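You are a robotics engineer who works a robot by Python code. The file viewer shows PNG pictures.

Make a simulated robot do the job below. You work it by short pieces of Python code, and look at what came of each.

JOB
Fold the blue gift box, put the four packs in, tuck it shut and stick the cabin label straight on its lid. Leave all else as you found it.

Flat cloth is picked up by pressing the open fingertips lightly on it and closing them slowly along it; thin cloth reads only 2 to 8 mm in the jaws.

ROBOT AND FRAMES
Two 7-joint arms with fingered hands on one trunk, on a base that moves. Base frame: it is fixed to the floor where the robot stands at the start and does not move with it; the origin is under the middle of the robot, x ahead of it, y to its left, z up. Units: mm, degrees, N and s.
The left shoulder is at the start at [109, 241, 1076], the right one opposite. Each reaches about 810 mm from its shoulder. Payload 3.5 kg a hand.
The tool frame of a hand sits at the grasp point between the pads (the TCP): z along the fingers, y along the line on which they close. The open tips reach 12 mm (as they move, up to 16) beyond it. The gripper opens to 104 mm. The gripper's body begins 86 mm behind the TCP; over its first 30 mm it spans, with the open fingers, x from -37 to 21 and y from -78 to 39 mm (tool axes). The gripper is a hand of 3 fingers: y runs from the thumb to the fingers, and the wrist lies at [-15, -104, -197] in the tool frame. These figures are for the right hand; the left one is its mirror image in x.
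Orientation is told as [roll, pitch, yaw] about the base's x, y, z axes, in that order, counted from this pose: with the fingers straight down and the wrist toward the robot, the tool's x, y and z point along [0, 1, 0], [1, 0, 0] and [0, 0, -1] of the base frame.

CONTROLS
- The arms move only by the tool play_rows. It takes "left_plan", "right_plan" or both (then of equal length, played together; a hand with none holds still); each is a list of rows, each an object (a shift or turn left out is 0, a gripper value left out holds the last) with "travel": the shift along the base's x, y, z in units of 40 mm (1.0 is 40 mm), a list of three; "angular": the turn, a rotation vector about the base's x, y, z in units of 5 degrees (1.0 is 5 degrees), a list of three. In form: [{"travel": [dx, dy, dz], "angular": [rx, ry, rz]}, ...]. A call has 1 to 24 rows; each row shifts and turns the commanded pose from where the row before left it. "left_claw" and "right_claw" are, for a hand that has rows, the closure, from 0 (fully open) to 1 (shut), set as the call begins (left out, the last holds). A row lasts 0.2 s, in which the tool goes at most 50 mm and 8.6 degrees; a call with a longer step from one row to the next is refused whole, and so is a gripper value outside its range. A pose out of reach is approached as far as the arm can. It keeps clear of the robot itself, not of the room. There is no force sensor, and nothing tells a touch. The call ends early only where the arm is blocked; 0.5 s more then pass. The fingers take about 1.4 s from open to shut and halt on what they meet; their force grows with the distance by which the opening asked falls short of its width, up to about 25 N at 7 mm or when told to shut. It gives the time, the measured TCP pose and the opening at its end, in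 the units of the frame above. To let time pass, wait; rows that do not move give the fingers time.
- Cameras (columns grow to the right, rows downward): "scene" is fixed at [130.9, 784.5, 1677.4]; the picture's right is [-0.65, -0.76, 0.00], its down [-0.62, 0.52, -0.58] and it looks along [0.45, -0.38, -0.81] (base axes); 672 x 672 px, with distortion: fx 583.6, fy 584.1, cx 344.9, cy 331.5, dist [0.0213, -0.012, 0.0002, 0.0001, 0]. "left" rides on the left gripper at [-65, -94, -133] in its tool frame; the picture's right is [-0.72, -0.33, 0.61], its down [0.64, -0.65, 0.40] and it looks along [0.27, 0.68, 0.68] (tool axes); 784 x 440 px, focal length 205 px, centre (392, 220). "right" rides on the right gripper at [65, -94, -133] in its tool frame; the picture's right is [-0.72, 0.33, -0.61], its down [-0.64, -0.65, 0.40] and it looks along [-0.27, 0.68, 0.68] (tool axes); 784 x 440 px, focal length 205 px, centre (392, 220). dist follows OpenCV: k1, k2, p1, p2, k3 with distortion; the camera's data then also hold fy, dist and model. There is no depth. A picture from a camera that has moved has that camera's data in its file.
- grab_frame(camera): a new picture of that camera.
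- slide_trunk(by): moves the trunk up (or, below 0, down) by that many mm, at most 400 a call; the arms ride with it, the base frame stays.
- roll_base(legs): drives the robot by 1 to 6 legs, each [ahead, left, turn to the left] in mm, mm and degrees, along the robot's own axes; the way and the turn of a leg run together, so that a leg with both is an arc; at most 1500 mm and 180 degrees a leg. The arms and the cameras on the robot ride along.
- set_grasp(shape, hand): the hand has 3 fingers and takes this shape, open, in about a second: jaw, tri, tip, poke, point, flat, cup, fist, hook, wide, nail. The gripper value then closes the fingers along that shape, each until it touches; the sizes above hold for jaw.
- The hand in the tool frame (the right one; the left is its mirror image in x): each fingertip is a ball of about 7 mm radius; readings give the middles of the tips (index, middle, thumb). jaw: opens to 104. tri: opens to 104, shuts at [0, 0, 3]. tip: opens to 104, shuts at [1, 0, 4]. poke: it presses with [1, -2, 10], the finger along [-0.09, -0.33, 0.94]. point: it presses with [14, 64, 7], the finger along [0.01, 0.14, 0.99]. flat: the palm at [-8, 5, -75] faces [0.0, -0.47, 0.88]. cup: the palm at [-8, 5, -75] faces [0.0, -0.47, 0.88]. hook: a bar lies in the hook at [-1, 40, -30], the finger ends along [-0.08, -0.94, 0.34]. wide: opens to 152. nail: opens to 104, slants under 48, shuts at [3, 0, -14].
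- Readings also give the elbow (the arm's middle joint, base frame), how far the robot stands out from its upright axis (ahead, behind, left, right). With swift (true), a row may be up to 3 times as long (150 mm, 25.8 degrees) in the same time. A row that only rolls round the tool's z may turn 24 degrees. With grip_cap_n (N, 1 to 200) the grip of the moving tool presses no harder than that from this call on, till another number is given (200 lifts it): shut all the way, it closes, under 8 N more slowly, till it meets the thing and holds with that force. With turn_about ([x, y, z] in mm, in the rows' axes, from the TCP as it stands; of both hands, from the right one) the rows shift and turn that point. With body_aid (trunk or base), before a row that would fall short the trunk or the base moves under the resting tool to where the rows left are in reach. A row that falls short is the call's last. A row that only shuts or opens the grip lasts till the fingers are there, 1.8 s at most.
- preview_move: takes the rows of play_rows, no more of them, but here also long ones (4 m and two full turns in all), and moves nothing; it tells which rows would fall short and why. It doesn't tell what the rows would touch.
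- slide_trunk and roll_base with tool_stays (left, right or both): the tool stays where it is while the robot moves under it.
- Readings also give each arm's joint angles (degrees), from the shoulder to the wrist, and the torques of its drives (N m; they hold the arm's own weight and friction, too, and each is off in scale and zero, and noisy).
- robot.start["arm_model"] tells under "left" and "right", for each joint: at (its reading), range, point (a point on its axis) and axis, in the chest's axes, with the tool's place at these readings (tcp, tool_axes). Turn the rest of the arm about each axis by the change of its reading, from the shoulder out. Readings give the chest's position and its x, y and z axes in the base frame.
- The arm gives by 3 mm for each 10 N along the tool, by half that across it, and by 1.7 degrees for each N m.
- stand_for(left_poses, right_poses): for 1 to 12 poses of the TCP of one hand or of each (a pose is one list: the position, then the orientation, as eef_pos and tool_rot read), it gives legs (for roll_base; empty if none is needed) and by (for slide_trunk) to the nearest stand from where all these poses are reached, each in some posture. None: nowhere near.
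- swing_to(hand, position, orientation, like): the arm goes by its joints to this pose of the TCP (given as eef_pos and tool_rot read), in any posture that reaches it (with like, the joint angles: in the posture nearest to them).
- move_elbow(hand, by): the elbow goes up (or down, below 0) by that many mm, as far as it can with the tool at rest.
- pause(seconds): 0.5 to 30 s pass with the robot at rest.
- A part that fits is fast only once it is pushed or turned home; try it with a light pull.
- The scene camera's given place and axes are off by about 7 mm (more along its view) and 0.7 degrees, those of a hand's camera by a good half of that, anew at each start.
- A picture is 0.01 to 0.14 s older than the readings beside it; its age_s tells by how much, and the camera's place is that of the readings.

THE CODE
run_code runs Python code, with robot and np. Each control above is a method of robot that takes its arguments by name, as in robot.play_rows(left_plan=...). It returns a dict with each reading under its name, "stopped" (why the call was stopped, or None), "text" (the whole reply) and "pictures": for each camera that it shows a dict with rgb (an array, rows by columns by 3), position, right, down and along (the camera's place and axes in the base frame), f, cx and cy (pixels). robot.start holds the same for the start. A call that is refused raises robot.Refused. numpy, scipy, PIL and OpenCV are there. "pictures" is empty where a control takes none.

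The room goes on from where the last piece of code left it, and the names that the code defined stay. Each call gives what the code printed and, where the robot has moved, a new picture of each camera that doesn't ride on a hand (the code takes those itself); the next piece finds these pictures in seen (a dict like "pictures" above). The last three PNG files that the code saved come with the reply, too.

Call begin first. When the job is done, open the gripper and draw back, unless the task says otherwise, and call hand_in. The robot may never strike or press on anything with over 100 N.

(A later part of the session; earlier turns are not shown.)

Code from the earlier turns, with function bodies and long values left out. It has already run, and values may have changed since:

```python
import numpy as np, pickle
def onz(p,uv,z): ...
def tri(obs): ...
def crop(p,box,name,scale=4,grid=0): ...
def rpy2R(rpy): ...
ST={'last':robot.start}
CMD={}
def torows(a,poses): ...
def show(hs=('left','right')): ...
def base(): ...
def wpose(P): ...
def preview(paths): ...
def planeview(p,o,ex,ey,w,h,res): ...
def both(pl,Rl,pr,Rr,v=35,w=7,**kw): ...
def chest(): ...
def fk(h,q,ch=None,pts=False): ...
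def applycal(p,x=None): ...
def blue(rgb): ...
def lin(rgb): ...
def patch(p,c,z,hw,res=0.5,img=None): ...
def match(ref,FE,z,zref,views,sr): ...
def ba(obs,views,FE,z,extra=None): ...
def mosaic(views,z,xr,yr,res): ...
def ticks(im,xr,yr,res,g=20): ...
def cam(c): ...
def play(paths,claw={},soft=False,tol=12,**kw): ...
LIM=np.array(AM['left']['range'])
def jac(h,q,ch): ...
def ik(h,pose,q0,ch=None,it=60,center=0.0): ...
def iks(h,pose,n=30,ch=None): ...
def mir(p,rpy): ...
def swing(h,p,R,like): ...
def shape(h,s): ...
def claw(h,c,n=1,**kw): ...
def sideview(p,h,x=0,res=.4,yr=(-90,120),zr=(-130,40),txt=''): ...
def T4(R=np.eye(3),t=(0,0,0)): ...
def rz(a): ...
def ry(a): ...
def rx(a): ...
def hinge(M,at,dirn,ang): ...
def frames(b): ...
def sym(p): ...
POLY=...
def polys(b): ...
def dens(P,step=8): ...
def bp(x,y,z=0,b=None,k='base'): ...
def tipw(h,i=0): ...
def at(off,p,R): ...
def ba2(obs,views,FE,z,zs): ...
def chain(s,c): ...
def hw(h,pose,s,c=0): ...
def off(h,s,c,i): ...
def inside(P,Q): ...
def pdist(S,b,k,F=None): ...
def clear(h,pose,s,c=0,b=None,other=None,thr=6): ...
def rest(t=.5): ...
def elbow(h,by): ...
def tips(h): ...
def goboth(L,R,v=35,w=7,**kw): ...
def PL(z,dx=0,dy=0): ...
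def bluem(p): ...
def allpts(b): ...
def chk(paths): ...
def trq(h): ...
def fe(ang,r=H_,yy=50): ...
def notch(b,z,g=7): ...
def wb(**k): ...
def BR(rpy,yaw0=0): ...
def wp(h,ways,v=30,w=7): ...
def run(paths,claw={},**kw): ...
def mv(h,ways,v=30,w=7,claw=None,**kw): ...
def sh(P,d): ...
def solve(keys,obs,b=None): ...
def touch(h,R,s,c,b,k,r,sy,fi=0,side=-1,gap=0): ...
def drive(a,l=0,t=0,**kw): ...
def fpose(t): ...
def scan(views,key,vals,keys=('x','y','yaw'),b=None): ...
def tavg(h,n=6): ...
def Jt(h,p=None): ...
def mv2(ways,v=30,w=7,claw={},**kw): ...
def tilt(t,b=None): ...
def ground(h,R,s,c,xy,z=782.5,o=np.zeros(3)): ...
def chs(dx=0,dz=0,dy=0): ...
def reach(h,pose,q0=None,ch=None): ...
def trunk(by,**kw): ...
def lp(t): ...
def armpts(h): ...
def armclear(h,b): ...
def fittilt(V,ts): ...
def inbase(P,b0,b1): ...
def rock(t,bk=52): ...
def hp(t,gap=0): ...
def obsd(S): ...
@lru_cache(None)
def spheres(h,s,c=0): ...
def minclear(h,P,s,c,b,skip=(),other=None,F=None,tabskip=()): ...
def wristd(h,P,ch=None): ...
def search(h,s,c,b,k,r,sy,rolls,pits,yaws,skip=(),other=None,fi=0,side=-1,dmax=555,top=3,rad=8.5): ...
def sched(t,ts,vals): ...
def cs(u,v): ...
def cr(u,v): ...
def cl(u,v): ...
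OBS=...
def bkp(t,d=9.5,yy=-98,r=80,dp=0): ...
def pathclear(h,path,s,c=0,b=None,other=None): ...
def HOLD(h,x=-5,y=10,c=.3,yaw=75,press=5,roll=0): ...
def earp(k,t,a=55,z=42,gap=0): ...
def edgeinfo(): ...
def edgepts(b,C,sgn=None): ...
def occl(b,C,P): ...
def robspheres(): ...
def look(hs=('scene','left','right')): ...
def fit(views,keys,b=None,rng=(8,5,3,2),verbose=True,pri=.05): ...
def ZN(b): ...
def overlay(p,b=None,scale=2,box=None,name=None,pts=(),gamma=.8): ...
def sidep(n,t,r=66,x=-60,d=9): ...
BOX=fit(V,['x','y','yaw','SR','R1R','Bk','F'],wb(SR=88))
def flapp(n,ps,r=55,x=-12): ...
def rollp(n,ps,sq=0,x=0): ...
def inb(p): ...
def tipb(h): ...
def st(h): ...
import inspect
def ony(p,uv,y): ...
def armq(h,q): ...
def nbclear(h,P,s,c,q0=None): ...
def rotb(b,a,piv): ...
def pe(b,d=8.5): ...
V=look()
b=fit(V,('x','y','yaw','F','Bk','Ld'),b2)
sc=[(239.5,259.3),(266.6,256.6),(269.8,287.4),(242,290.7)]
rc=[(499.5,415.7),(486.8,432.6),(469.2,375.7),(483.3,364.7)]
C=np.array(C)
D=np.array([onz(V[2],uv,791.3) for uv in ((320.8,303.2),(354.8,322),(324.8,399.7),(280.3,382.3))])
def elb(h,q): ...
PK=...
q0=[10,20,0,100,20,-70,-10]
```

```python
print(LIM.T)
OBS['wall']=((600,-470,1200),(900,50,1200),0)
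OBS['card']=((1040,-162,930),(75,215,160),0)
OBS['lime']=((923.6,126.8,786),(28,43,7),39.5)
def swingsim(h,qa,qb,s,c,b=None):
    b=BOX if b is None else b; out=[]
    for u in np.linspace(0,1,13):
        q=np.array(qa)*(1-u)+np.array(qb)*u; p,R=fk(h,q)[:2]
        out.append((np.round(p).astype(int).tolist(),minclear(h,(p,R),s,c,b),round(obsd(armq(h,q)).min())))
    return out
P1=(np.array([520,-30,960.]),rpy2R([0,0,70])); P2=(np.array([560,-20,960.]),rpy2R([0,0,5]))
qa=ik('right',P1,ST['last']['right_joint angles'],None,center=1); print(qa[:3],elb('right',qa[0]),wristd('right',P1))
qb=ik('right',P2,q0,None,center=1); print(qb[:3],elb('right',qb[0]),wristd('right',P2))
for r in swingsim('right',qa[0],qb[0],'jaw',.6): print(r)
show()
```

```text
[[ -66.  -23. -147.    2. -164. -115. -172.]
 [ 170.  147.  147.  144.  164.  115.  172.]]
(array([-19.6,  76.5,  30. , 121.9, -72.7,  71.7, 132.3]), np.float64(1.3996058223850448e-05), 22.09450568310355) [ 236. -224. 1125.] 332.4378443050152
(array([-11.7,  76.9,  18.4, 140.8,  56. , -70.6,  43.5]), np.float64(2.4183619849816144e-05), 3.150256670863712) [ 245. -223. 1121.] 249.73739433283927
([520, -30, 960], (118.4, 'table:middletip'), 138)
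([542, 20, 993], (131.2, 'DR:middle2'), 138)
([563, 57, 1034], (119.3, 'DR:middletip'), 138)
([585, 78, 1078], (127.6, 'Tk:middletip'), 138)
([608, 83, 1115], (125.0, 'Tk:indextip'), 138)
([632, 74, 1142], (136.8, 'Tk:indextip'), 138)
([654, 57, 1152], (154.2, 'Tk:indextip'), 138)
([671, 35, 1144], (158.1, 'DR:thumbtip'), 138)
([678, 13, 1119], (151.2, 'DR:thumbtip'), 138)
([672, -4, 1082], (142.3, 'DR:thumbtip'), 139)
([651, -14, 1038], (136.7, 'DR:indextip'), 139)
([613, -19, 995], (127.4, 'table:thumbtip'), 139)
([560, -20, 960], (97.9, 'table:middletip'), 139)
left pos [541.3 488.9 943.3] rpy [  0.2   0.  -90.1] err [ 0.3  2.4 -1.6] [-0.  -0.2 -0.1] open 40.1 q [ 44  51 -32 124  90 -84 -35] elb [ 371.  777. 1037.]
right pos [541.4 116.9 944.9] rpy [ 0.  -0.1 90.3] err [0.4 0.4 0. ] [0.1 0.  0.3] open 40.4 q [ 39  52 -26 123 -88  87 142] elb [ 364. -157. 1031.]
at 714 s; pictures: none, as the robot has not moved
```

```python
mv('right',[(np.array([530,-10,950.]),rpy2R([0,0,75]))])
P2=(np.array([586,0,920.]),rpy2R([0,0,5]))
qb=ik('right',P2,[0,50,-10,130,30,-70,40],None,center=1); print(qb[:3])
print(min(r[1] for r in swingsim('right',ST['last']['right_joint angles'],qb[0],'jaw',.6)))
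swing('right',*P2,qb[0])
def cl(w): return float(np.clip((117.4-15-w)/101.5,0,1))   # closure for a pad gap w
x,y,ya,w,hh=PK['cards']
G=(np.array([x,y,779.3+12.3]),rpy2R([0,0,ya]))
print(clear('right',G,'jaw',cl(w+22),thr=15),cl(w+22))
mv('right',[sh(G,(0,0,55))],claw=cl(w+22))
V=look()
overlay(V[2],{},scale=1.5,name='c.png',pts=[tipw('right',i) for i in range(3)])
print(tips('right'),ST['last']['right_opening'])
```

```text
(array([ 25.6,  79.4, -29.1, 135.9,  46.4, -64.6,  52.1]), np.float64(4.480826341146976e-06), 8.062665347979816)
(60.8, 'table:middletip')

right pos [586.    0.  920.5] rpy [-0.1 -0.3  4.9] err [0.  0.  0.5] [-0.1 -0.3 -0.1] open 40.5 q [ 24  78 -28 136  46 -65  52] elb [ 283. -221. 1123.]
table:middletip/1.2 0.22561576354679808
[[  6.4  46.4   4.8]
 [-11.5  46.9   3.9]
 [ -0.4 -48.2   2.8]] 81.5
at 720 s; pictures: scene, c.png
```

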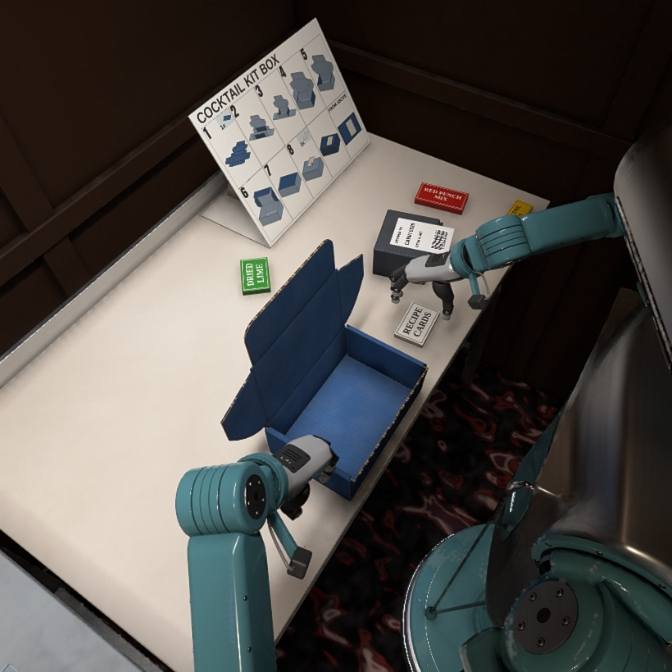

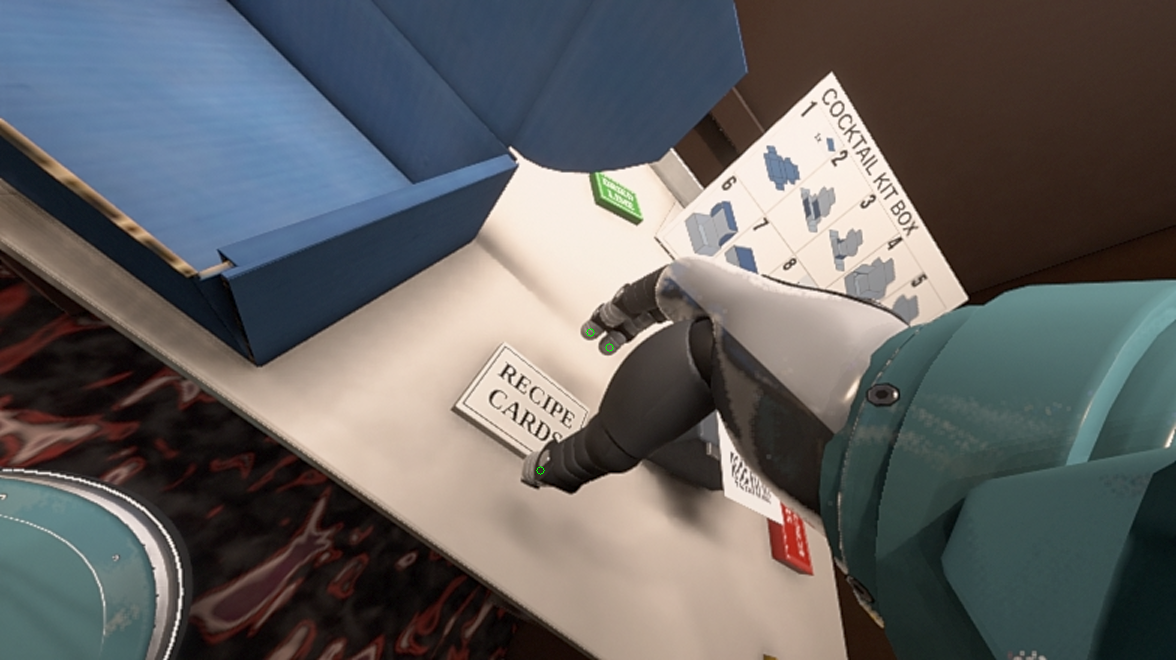

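```python
mv('right',[sh(G,(0,0,12))],v=20); mv('right',[sh(G,(0,0,.5))],v=6)
show(['right'])
claw('right',1,grip_cap_n=8); rest(.5)
print(tips('right'),ST['last']['right_opening']); show(['right'])
mv('right',[sh(G,(0,0,30))],v=10); mv('right',[sh(G,(-10,0,130))],v=25)
print(tips('right'),ST['last']['right_opening'])
V=look()
overlay(V[2],{},scale=1.5,name='c.png')
```

```text
right pos [586.4  62.1 792. ] rpy [ 0.1 -0.3  4.6] err [ 0.4 -0.9 -0.1] [ 0.1 -0.3  0.3] open 81.5 q [ 18  56 -41 126  18 -66  54] elb [ 293. -165. 1010.]
[[  6.1  33.7   4.3]
 [-10.6  33.1   3.9]
 [  0.  -35.    2.6]] 52.7
right pos [586.1  62.1 791.9] rpy [ 0.1 -0.3  4.6] err [ 0.1 -0.9 -0.2] [ 0.1 -0.3  0.3] open 52.7 q [ 18  56 -41 126  18 -66  54] elb [ 293. -165. 1010.]
[[  6.1  33.7   4.3]
 [-10.6  33.1   3.9]
 [  0.  -35.    2.6]] 52.7
at 728 s; pictures: scene, c.png
```

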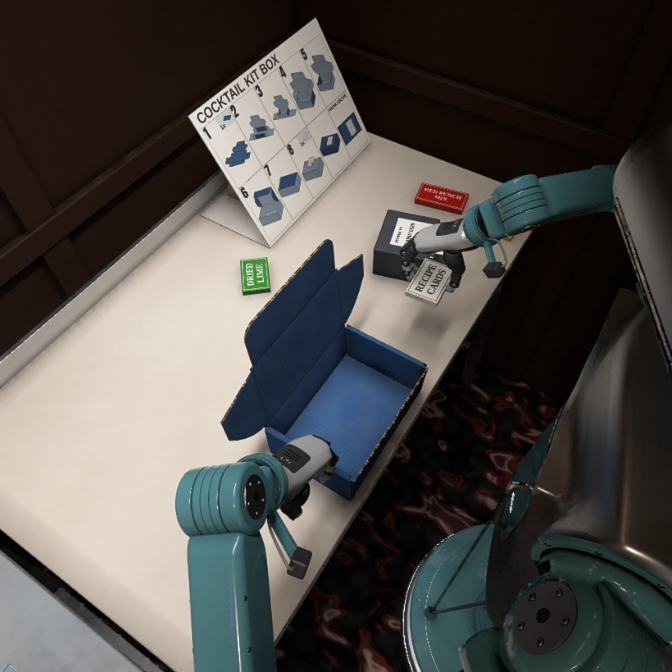

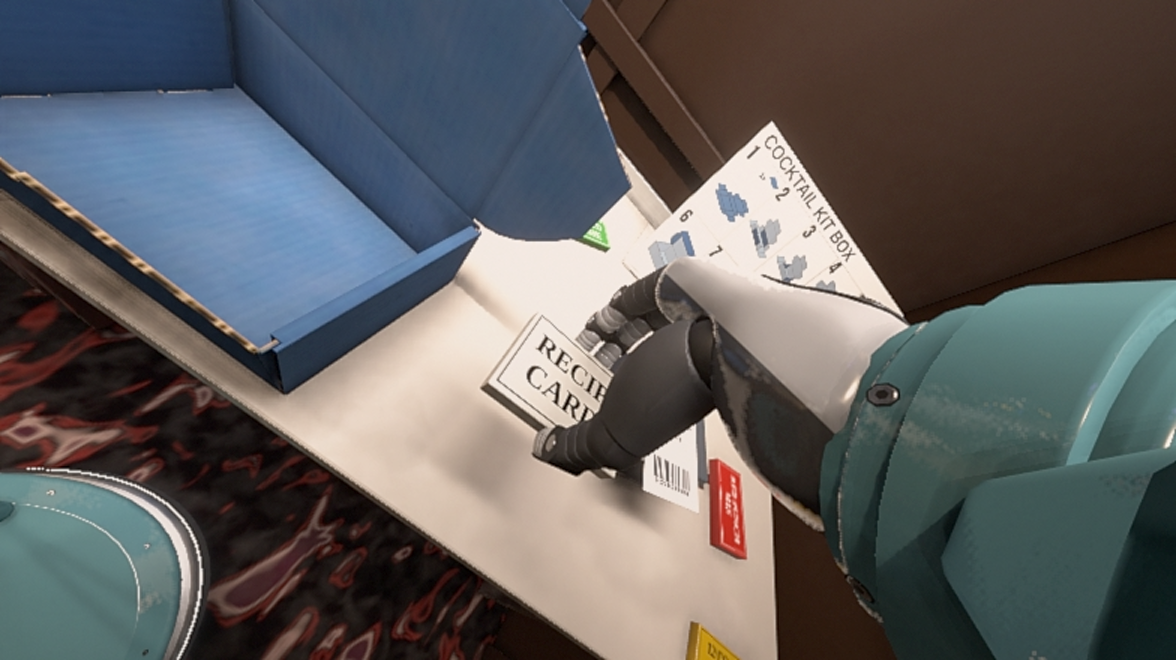

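```python
def placeP(x,y,z,ya=87): 
    p=bp(x,y,0); p[2]=z; return (p,BR([0,0,ya]))
T=placeP(3,38,795.2)
ways=[(np.array([575,150,925.]),rpy2R([0,0,60])),sh(T,(-5,0,125)),sh(T,(0,0,20))]
oth=hw('left',CMD['left'],'jaw',.6)
print(pathclear('right',wp('right',ways),'jaw',.48,other=oth),clear('right',T,'jaw',cl(57.5+12),thr=15))
mv('right',ways,v=25); mv('right',[T],v=6); show(['right'])
claw('right',cl(57.5+10)); rest(.5)
print(tips('right'))
mv('right',[sh(T,(0,0,25))],v=10); mv('right',[sh(T,(-5,0,130)),sh(T,(-30,-200,135))],v=25)
V=look(); b=fit(V,('x','y','yaw','F','Bk','Ld'),BOX)
overlay(V[0],b,scale=3,box=(220,200,480,540),name='a.png')
```

```text
(12.1, 'R2L:middle1', 18) base:middletip/2.8 BL:middle1/12.9 R2L:middle1/9.3 table:middletip/4.9
right pos [599.7 337.1 796.3] rpy [-0.1 -0.1 86.4] err [-0.4 -2.4  1.1] [ 0.1 -0.1  0.1] open 52.7 q [ 50  18 -62  91  63 -64 -30] elb [447.   7. 977.]
[[  6.2  41.3   3.7]
 [-11.   41.3   3.6]
 [  0.4 -42.1   3.3]]
x=596.8(0.1) y=301.3(0.1) yaw=-0.6(0.0) F=83.9(0.2) Bk=87.2(0.2) Ld=0.3(0.3) n [523, 247, 320] med 0.61
at 740 s; pictures: scene, a.png
```

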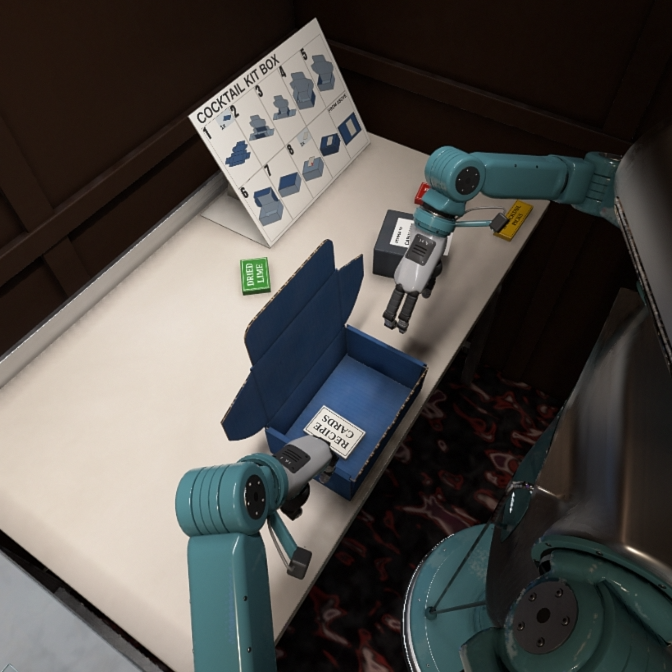

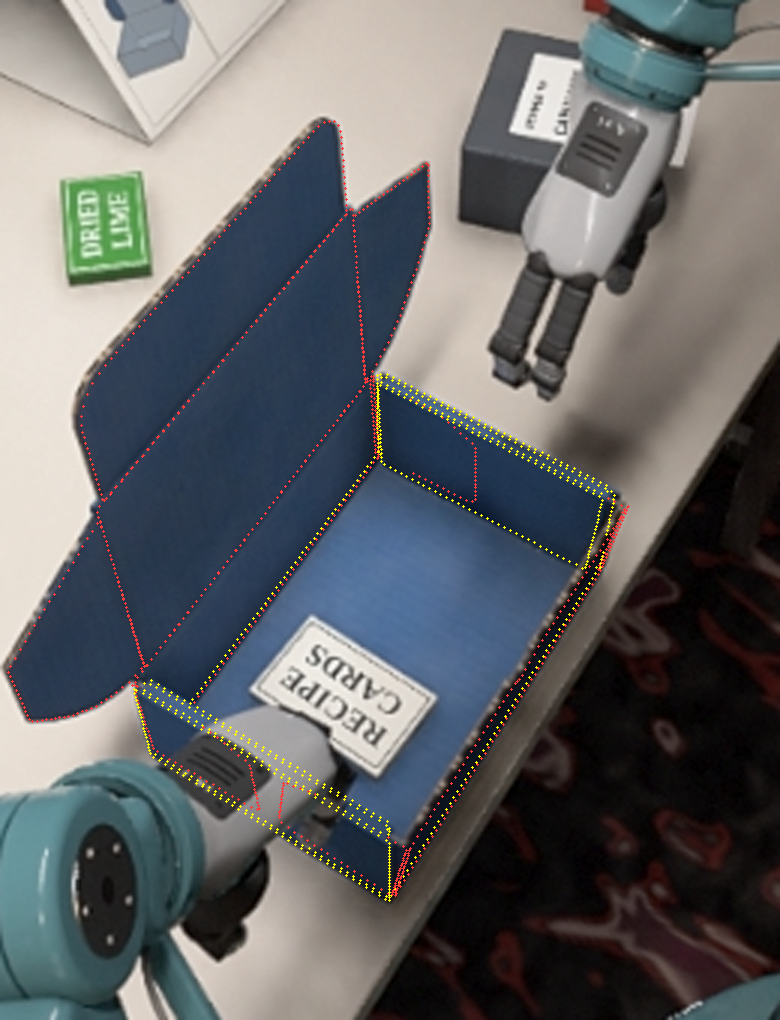

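```python
print(ST['last']['text'][:1800])
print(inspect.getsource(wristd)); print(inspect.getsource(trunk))
x,y,ya,w,hh=PK['lime']
G=(np.array([x,y,792.]),rpy2R([0,0,ya]))
print(robot.stand_for(right_poses=[wpose(G),wpose(sh(G,(0,0,100)))])['text'])
```

```text
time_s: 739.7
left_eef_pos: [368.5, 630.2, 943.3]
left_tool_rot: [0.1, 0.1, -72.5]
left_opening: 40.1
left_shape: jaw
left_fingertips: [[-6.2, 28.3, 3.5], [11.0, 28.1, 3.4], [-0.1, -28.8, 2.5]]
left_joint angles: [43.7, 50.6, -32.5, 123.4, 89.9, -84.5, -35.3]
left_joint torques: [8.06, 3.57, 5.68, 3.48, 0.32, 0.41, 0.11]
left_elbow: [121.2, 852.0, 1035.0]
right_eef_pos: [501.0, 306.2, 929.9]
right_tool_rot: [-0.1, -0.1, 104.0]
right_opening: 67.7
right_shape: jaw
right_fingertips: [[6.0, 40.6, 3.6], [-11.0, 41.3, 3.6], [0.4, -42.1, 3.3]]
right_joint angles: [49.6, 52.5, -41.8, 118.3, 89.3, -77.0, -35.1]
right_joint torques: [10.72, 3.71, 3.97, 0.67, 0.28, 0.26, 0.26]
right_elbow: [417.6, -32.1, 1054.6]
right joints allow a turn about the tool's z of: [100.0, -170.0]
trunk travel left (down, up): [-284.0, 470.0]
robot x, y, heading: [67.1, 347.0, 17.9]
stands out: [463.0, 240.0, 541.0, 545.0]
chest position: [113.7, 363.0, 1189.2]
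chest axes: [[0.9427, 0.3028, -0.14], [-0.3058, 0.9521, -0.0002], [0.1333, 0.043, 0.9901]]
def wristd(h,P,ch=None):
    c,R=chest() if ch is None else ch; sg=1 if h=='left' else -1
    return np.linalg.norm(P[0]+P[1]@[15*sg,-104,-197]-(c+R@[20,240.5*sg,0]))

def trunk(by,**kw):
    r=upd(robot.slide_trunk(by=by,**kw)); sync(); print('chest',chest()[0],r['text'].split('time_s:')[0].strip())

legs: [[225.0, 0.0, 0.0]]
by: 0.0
at 740 s; pictures: scene
```

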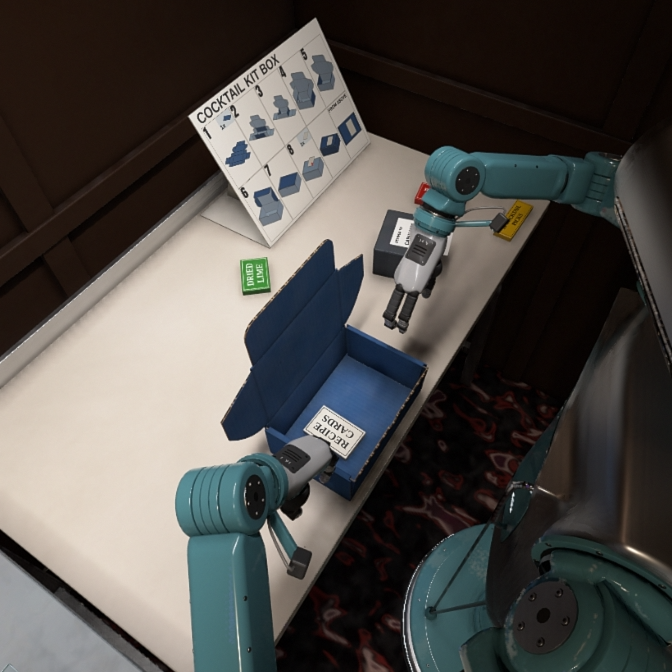

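```python
mv2([((np.array([480,640,1000.]),rpy2R([0,0,-85])),(np.array([570,70,1000.]),rpy2R([0,0,55])))])
drive(80,-60,0); trunk(-60); show()
x,y,ya,w,hh=PK['lime']
G=(np.array([x,y,792.3]),rpy2R([0,0,ya]))
ways=[(np.array([740,10,930.]),rpy2R([0,0,45])),(np.array([850,70,900.]),G[1]),sh(G,(0,0,50))]
path=wp('right',ways); print(pathclear('right',path,'jaw',.22),chk({'right':path+[G]}),wristd('right',G))
q=ST['last']['right_joint angles']
for P in path[::2]+[G]:
    q=ik('right',P,q,None,center=0)[0]; S=armq('right',q); F=frames(BOX)
    print(q.round(),round(obsd(S).min()),min((round(pdist(S,BOX,k,F).min()),k) for k in POLY),minclear('right',P,'jaw',.22,BOX))
```

```text
base (array([246.2, 251.1]), 0.29999999999999716) 
chest [ 318.9  253.4 1129.3] 
left pos [560.7 582.9 938.2] rpy [  0.2   0.  -85.2] err [0. 0. 0.] [0. 0. 0.] open 40.1 q [  1  62  31 129 110 -99 -48] elb [339. 767. 994.]
right pos [651.5  10.7 941.7] rpy [ 0.  -0.1 54.8] err [0. 0. 0.] [0. 0. 0.] open 67.7 q [ 43  74 -22 134  89 -70  -4] elb [ 415. -272. 1060.]
(42.5, 'table:middletip', 11) ok 532.0842225337539
[ 47.  68. -25. 129.  85. -74.  -2.] 101 (212, 'DR') (61.7, 'DR:index1')
[ 54.  58. -30. 118.  76. -78.  -0.] 128 (197, 'DR') (62.6, 'table:thumbtip')
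[ 59.  49. -35. 109.  69. -79.   0.] 125 (172, 'DR') (58.2, 'table:thumbtip')
[ 64.  40. -39.  99.  64. -78.  -0.] 100 (152, 'DR') (77.3, 'DR:cam')
[ 67.  32. -43.  87.  60. -75.  -3.] 84 (129, 'DR') (61.9, 'table:palm')
[ 69.  24. -45.  73.  57. -70.  -8.] 78 (103, 'DR') (52.7, 'table:middletip')
[ 68.  18. -47.  60.  56. -60. -14.] 63 (80, 'DR') (1.9, 'table:middletip')
at 745 s; pictures: scene
```

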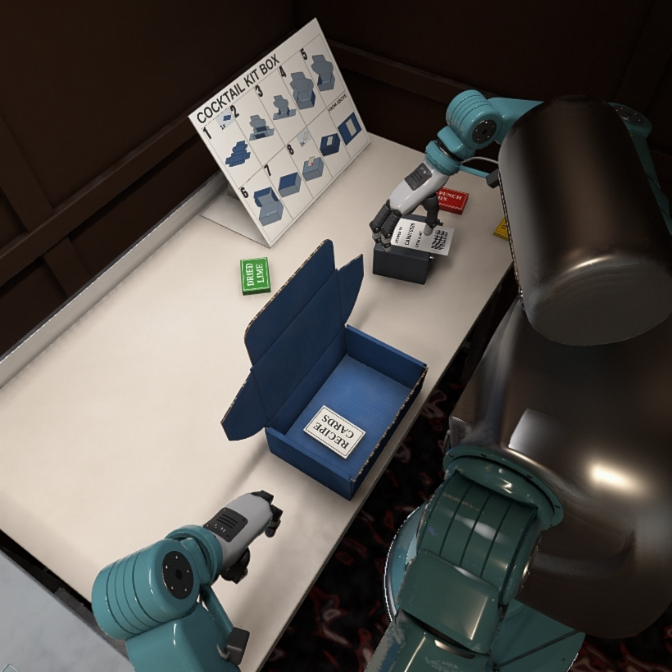

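```python
mv('right',ways,claw=cl(w+24))
V=look()
Rg=rz(39.5); C=[np.array([x,y,793])+Rg@[sx*27.6,sy*42.2,0] for sx in (-1,1) for sy in (-1,1)]
overlay(V[2],{},scale=3,box=(250,150,500,400),name='c.png',pts=C)
mv('right',[sh(G,(0,0,14))],v=20); mv('right',[G],v=6)
show(['right'])
claw('right',1,grip_cap_n=8); rest(.5)
print(tips('right'),ST['last']['right_opening'])
mv('right',[sh(G,(0,0,30))],v=10); mv('right',[ways[1]],v=25)
print(tips('right'),ST['last']['right_opening'])
V=look()
overlay(V[2],{},scale=1.5,name='b.png')
```

```text
right pos [924.2 127.2 791.3] rpy [ 0.1  0.  39.6] err [ 0.6  0.4 -1. ] [0.1 0.1 0.1] open 79.8 q [ 67  18 -47  60  55 -60 -15] elb [596. -59. 975.]
[[  5.9  31.3   4.3]
 [-11.   29.8   3.7]
 [ -0.3 -38.5   2.6]] 54.1
[[  5.5  29.    4.6]
 [-11.   29.8   3.7]
 [ -0.2 -37.2   2.5]] 49.8
at 753 s; pictures: scene, c.png, b.png
```

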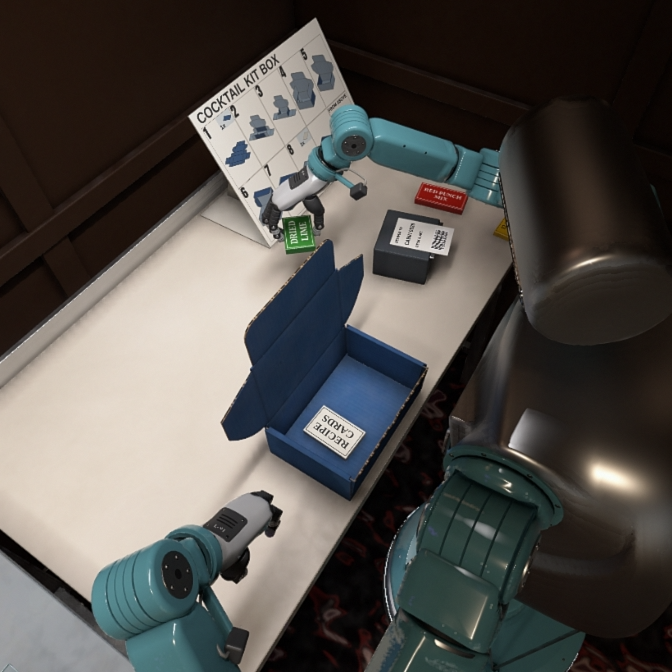

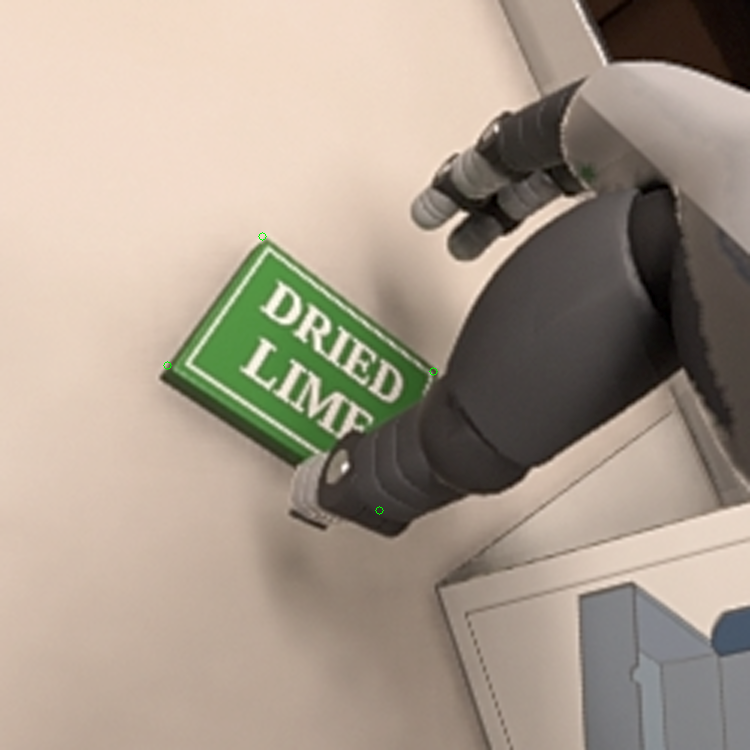

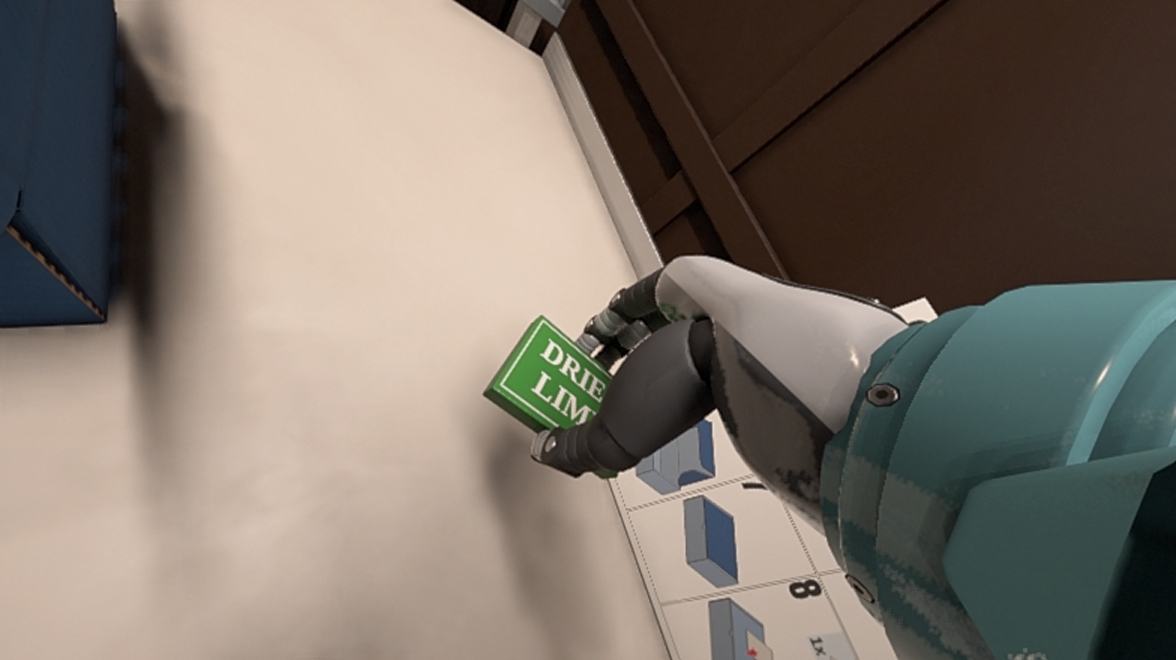

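```python
mv('right',[ways[0],(np.array([680,10,935.]),rpy2R([0,0,55]))],v=25)
trunk(60); drive(-80,60,0); show()
V=look(); b=fit(V,('x','y','yaw','F','Bk','Ld'),BOX)
T=placeP(3,-38,795.2)
ways=[(np.array([575,150,935.]),rpy2R([0,0,70])),sh(T,(-5,0,125)),sh(T,(0,0,20))]
oth=hw('left',CMD['left'],'jaw',.6)
print(pathclear('right',wp('right',ways),'jaw',.48,other=oth),clear('right',T,'jaw',cl(55+12),thr=15))
mv('right',ways,v=25); mv('right',[T],v=6); show(['right'])
claw('right',cl(55+10)); rest(.5)
print(tips('right'))
mv('right',[sh(T,(0,0,25))],v=10); mv('right',[sh(T,(-5,0,130)),(np.array([575,90,945.]),rpy2R([0,0,50]))],v=25)
V=look(); b=fit(V,('x','y','yaw','F','Bk','Ld'),BOX)
overlay(V[0],b,scale=3,box=(220,200,480,540),name='a.png')
```

```text
chest [ 299.1  253.  1188. ] 
base (array([172.1, 312.1]), 0.5999999999999979) 
left pos [482.7 642.2 999.3] rpy [  0.1   0.  -85.2] err [0. 0. 0.] [0. 0. 0.] open 40.1 q [  5  63  23 126 109 -98 -49] elb [ 260.  828. 1056.]
right pos [599.4  69.  992.4] rpy [ 0.  -0.4 54.8] err [0. 0. 0.] [0. 0. 0.] open 49.8 q [ 46  63 -26 124  85 -76  -8] elb [ 354. -193. 1084.]
x=597.3(0.1) y=301.8(0.1) yaw=-0.7(0.0) F=83.2(0.2) Bk=87.4(0.2) Ld=0.2(0.3) n [577, 376, 395] med 0.56
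(20.0, 'R2R:thumb1', 11) base:middletip/2.8 table:middletip/4.9
right pos [598.4 263.5 796. ] rpy [-0.3 -0.1 86.6] err [-0.7 -0.   0.8] [ 0.1 -0.3  0.3] open 49.8 q [ 45  28 -54  98  67 -68 -37] elb [420. -48. 973.]
[[  6.2  39.9   4.1]
 [-10.8  39.9   4.1]
 [  0.5 -40.9   2.8]]
x=597.0(0.1) y=302.4(0.1) yaw=-0.8(0.0) F=83.2(0.1) Bk=87.1(0.2) Ld=0.6(0.3) n [576, 361, 412] med 0.67
at 769 s; pictures: scene, a.png
```

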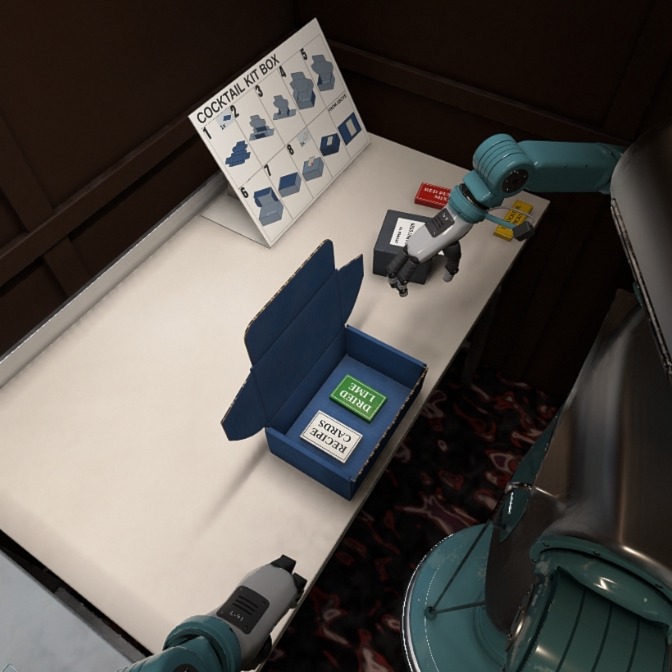

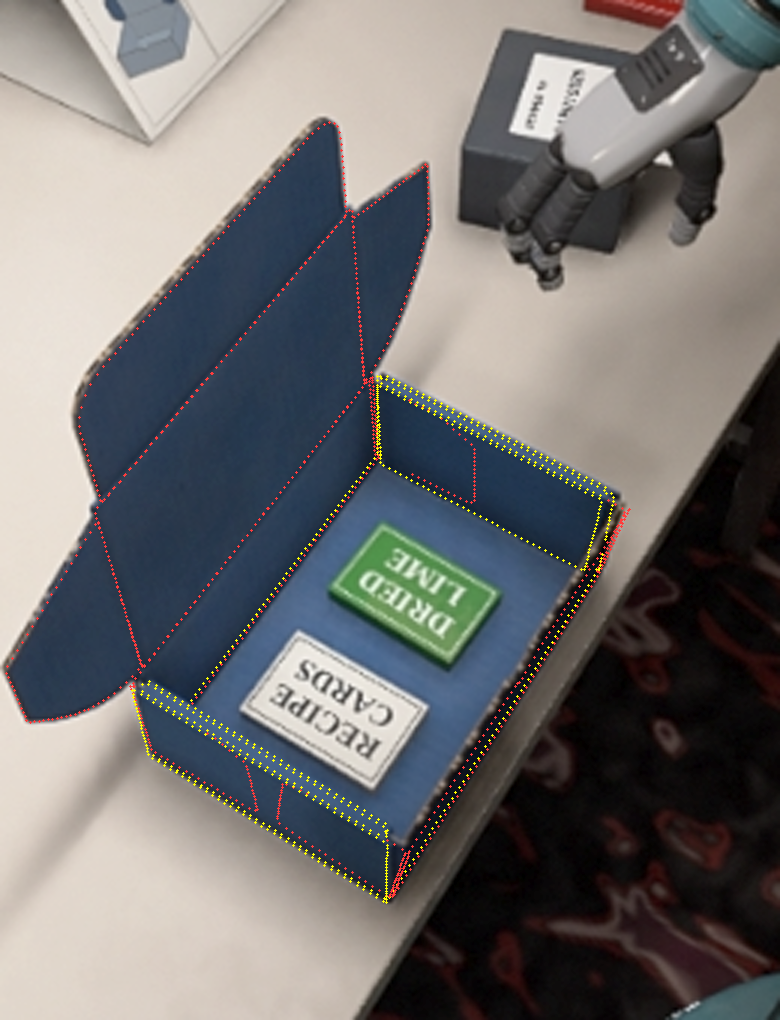

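```python
BOX.update(x=597,y=302,yaw=-.75,F=84)
def px(u,v): return (220+u/3,200+v/3)
cc=np.array([inb(onz(V[0],px(*uv),794)) for uv in ((299,630),(429,704),(374,787),(241,708))]); print(cc.round(),cc.mean(0))
ll=np.array([inb(onz(V[0],px(*uv),795.7)) for uv in ((382,522),(500,588),(451,656),(330,588))]); print(ll.round(),ll.mean(0))
OBS.pop('cards',None); OBS.pop('lime',None)
x,y,ya,w,hh=PK['red']
G=(np.array([x,y,793.]),rpy2R([0,0,ya]))
ways=[(np.array([610,-90,950.]),rpy2R([0,0,-10])),(np.array([680,-250,930.]),rpy2R([0,0,-70])),sh(G,(0,0,60))]
path=wp('right',ways); print(pathclear('right',path,'jaw',.22),chk({'right':path+[G]}),wristd('right',G))
o_=OBS.pop('red'); print(minclear('right',G,'jaw',.2,BOX,tabskip=('middletip','indextip','thumbtip','index2','middle2','thumb2')))
mv('right',ways,claw=cl(w+24)); show(['right'])
V=look()
Rg=rz(ya); C=[np.array([x,y,795])+Rg@[sx*29,sy*54,0] for sx in (-1,1) for sy in (-1,1)]
overlay(V[2],{},scale=3,box=(250,150,550,440),name='c.png',pts=C)
overlay(V[2],{},scale=1.5,name='b.png')
```

```text
[[ 45.  17.  14.]
 [-41.  17.  14.]
 [-42.  74.  14.]
 [ 45.  74.  14.]] [ 1.9 45.5 13.6]
[[ 43. -68.  15.]
 [-39. -67.  15.]
 [-37. -14.  15.]
 [ 45. -14.  15.]] [  2.9 -40.9  15.3]
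(45.7, 'DR:middle1', 0) ok 529.6900059519531
(20.2, 'table:middle1')
right pos [ 700.7 -275.5  854.1] rpy [ -0.3   0.2 -76.8] err [-1.3  0.5  1.1] [0.1 0.3 0.2] open 82.6 q [ 47  51 -27  69  20 -86  76] elb [ 386. -153. 1046.]
at 774 s; pictures: scene, c.png, b.png
```

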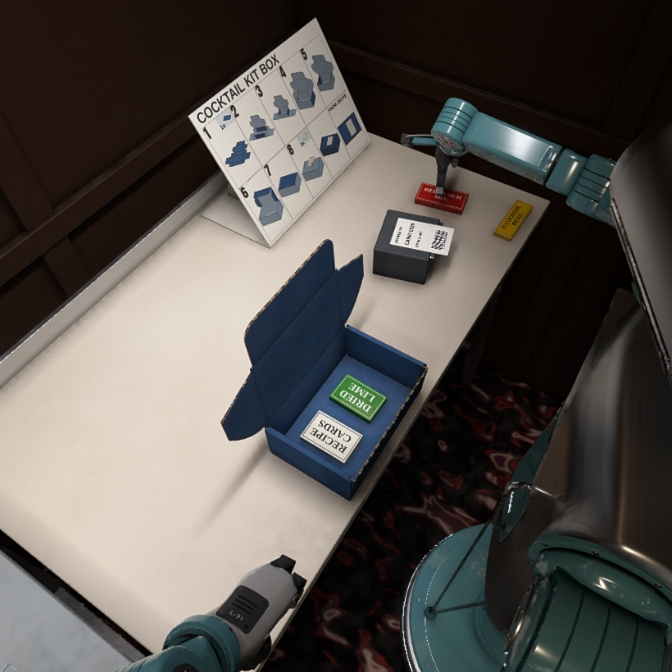

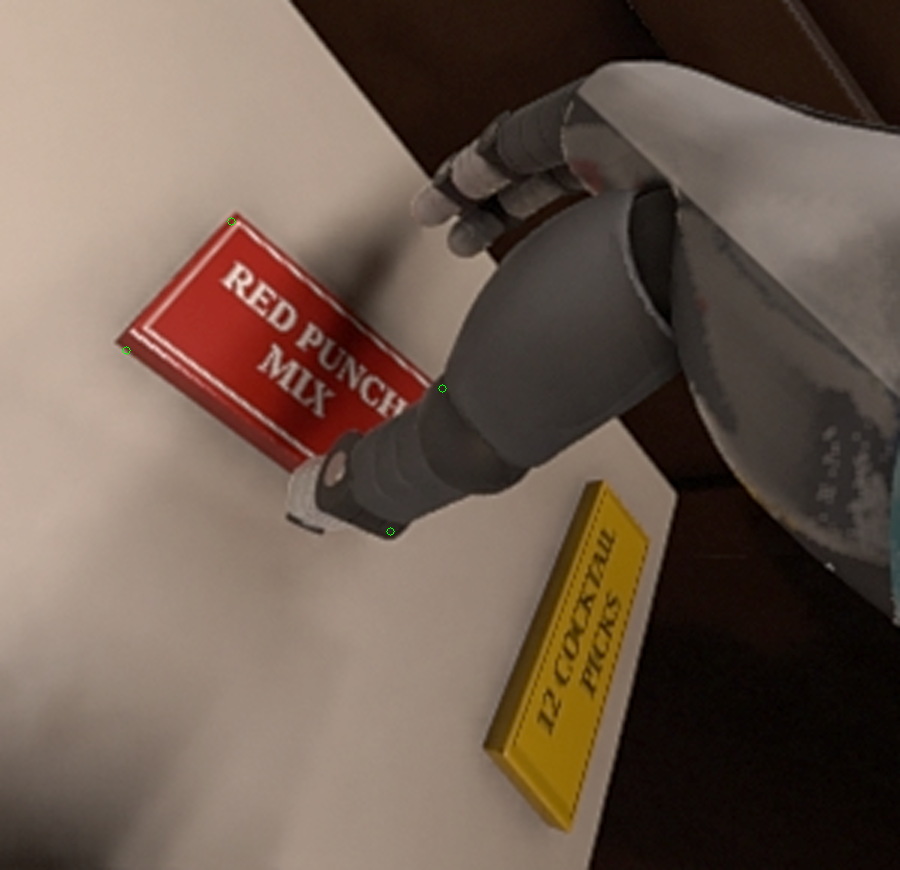

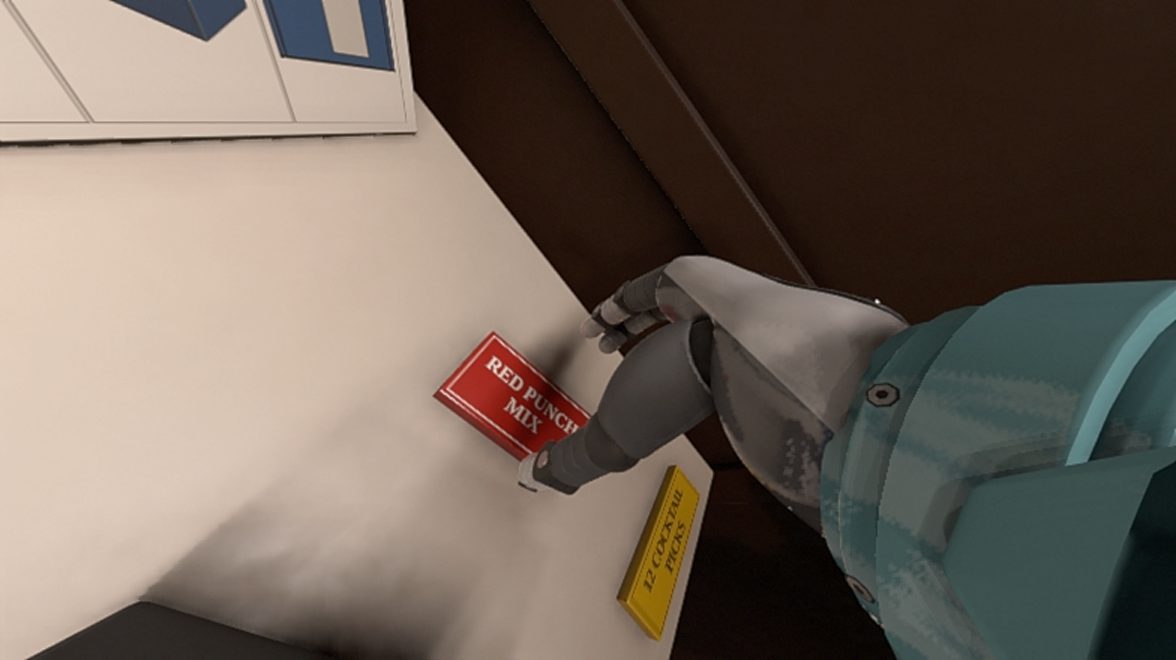

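```python
def px(u,v): return (250+u/3,150+v/3)
a=onz(V[2],px(235,211),795); b_=onz(V[2],px(125,333),795); c_=onz(V[2],px(437,380),795); print(a,b_,c_,C)
Y=np.array([onz(V[2],px(*uv),790.3) for uv in ((603,481),(651,543),(567,831),(502,754))]); print(Y,Y.mean(0),np.degrees(np.arctan2(*(Y[0]+Y[3]-Y[1]-Y[2])[1::-1])))
print(onz(V[2],px(484,746),779.3),onz(V[2],px(587,483),779.3))
u=(a-c_); u/=np.linalg.norm(u); ctr=(a+b_)/2-u*54; ya2=np.degrees(np.arctan2(u[1],u[0]))-90; print(ctr,ya2)
if np.linalg.norm(ctr[:2]-[x,y])<12:
    G=(np.array([ctr[0],ctr[1],793.]),rpy2R([0,0,ya2]))
    mv('right',[sh(G,(0,0,16))],v=20); mv('right',[G],v=6)
    show(['right'])
    claw('right',1,grip_cap_n=10); rest(.5)
    print(tips('right'),ST['last']['right_opening'])
    mv('right',[sh(G,(0,0,30))],v=10); mv('right',[sh(G,(-10,0,135))],v=25)
    print(tips('right'),ST['last']['right_opening'])
    V=look()
    overlay(V[2],{},scale=1.5,name='b.png')
```

```text
[ 763.1 -296.   795. ] [ 752.1 -238.7  795. ] [ 659.6 -317.2  795. ] [array([ 642.9, -259.9,  795. ]), array([ 748.1, -235.6,  795. ]), array([ 655.9, -316.4,  795. ]), array([ 761.1, -292.1,  795. ])]
[[ 556.5 -358.4  790.3]
 [ 516.1 -357.1  790.3]
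 [ 522.4 -238.5  790.3]
 [ 560.4 -239.6  790.3]] [ 538.9 -298.4  790.3] -1.8248299842213016
[ 559.1 -240.9  779.3] [ 555.4 -359.5  779.3]
[ 704.7 -278.2  795. ] -78.40495701861501
right pos [ 705.8 -277.7  791.6] rpy [ -0.4   0.2 -78. ] err [ 1.1  0.5 -1.4] [0.1 0.4 0.4] open 82.6 q [ 46  46 -29  58  16 -77  78] elb [ 395. -135. 1028.]
[[  6.4  31.9   3.8]
 [-10.6  33.4   3.7]
 [ -0.1 -35.9   3.5]] 51.9
[[  6.4  31.9   3.8]
 [-11.8  32.1   3.4]
 [ -0.1 -35.9   3.5]] 51.9
at 781 s; pictures: scene, b.png
```

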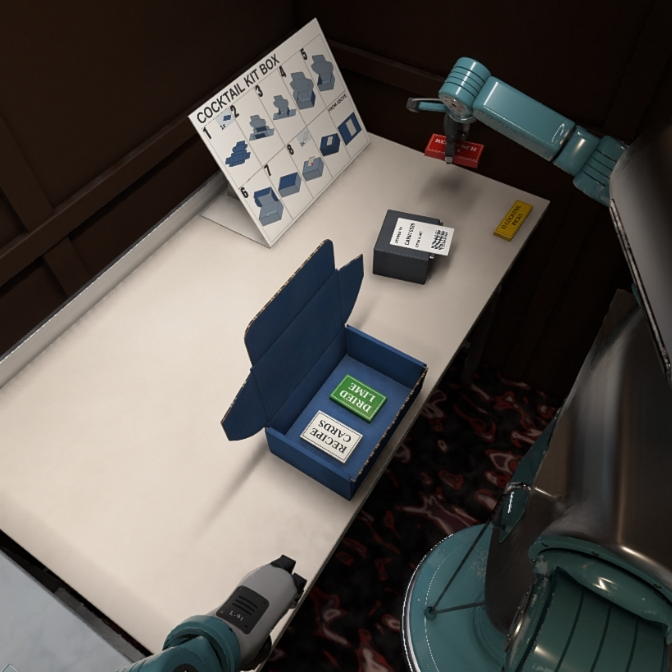

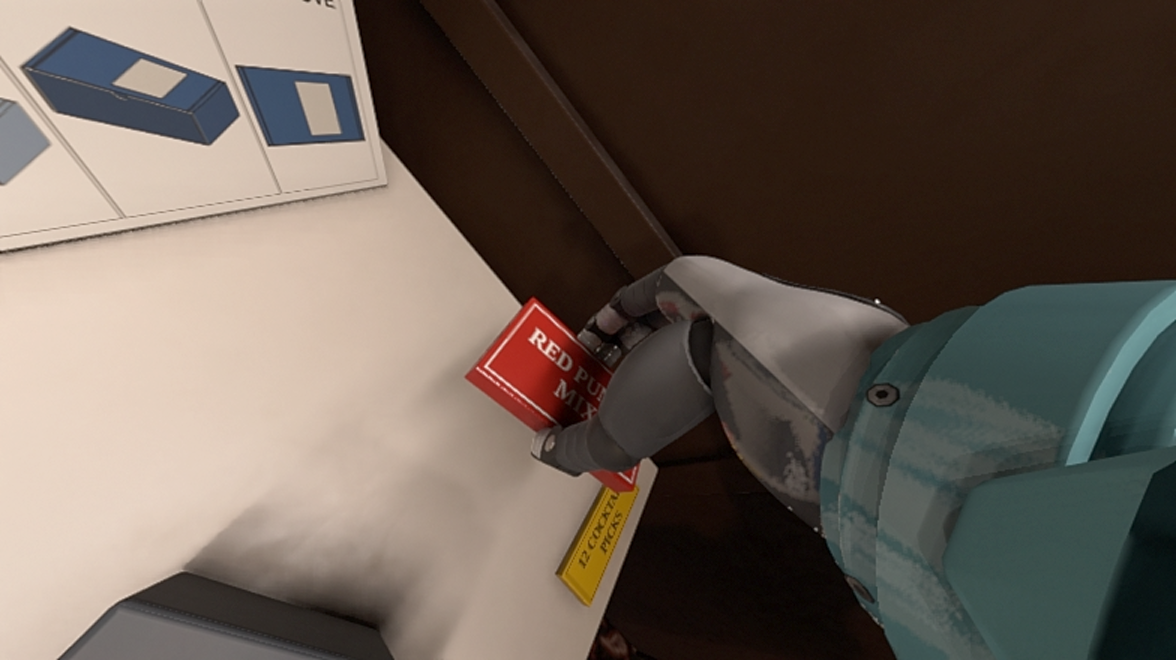

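```python
T=placeP(6,-39,808.6)
ways=[(np.array([620,-100,950.]),rpy2R([0,0,-10])),(np.array([580,80,945.]),rpy2R([0,0,50])),(np.array([578,160,935.]),rpy2R([0,0,72])),sh(T,(-5,0,115)),sh(T,(0,0,20))]
print(pathclear('right',wp('right',ways),'jaw',.48,other=oth),clear('right',T,'jaw',cl(57+12),thr=15))
mv('right',ways,v=25); print(ST['last']['right_opening']); mv('right',[T],v=6); show(['right'])
claw('right',cl(57+8)); rest(.5)
mv('right',[sh(T,(0,0,25))],v=10); mv('right',[sh(T,(-5,0,120)),(np.array([575,90,945.]),rpy2R([0,0,50]))],v=25)
PK['yel']=(538.9,-298.6,-1.8,38.5,11)
x,y,ya,w,hh=PK['yel']
G=(np.array([x,y,792.3]),rpy2R([0,0,ya]))
ways=[(np.array([560,-130,940.]),rpy2R([0,0,10])),sh(G,(0,10,120)),sh(G,(0,0,45))]
path=wp('right',ways); print(pathclear('right',path,'jaw',.4),chk({'right':path+[G]}),wristd('right',G))
mv('right',ways,claw=cl(w+22)); show(['right'])
V=look()
Rg=rz(ya); C=[np.array([x,y,790.3])+Rg@[sx*19.3,sy*59,0] for sx in (-1,1) for sy in (-1,1)]
overlay(V[2],{},scale=3,box=(250,150,550,440),name='c.png',pts=C)
overlay(V[0],BOX,scale=3,box=(220,200,480,540),name='a.png')
```

```text
(20.3, 'R2R:thumb1', 30) 
51.9
right pos [602.1 265.2 809.5] rpy [ 0.   0.3 86.4] err [-0.4  2.2  0.9] [-0.3  0.   0.1] open 51.9 q [ 46  28 -53  99  67 -70 -36] elb [425. -49. 974.]
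(38.7, 'table:thumbtip', 16) ok 469.76104867796283
right pos [ 538.8 -298.8  837. ] rpy [-0.2  0.1 -1.7] err [-0.1 -0.2 -0.3] [-0.2  0.1  0.1] open 61.2 q [ 48 100 -80  89 128 -16 -36] elb [ 230. -227. 1208.]
at 799 s; pictures: scene, c.png, a.png
```

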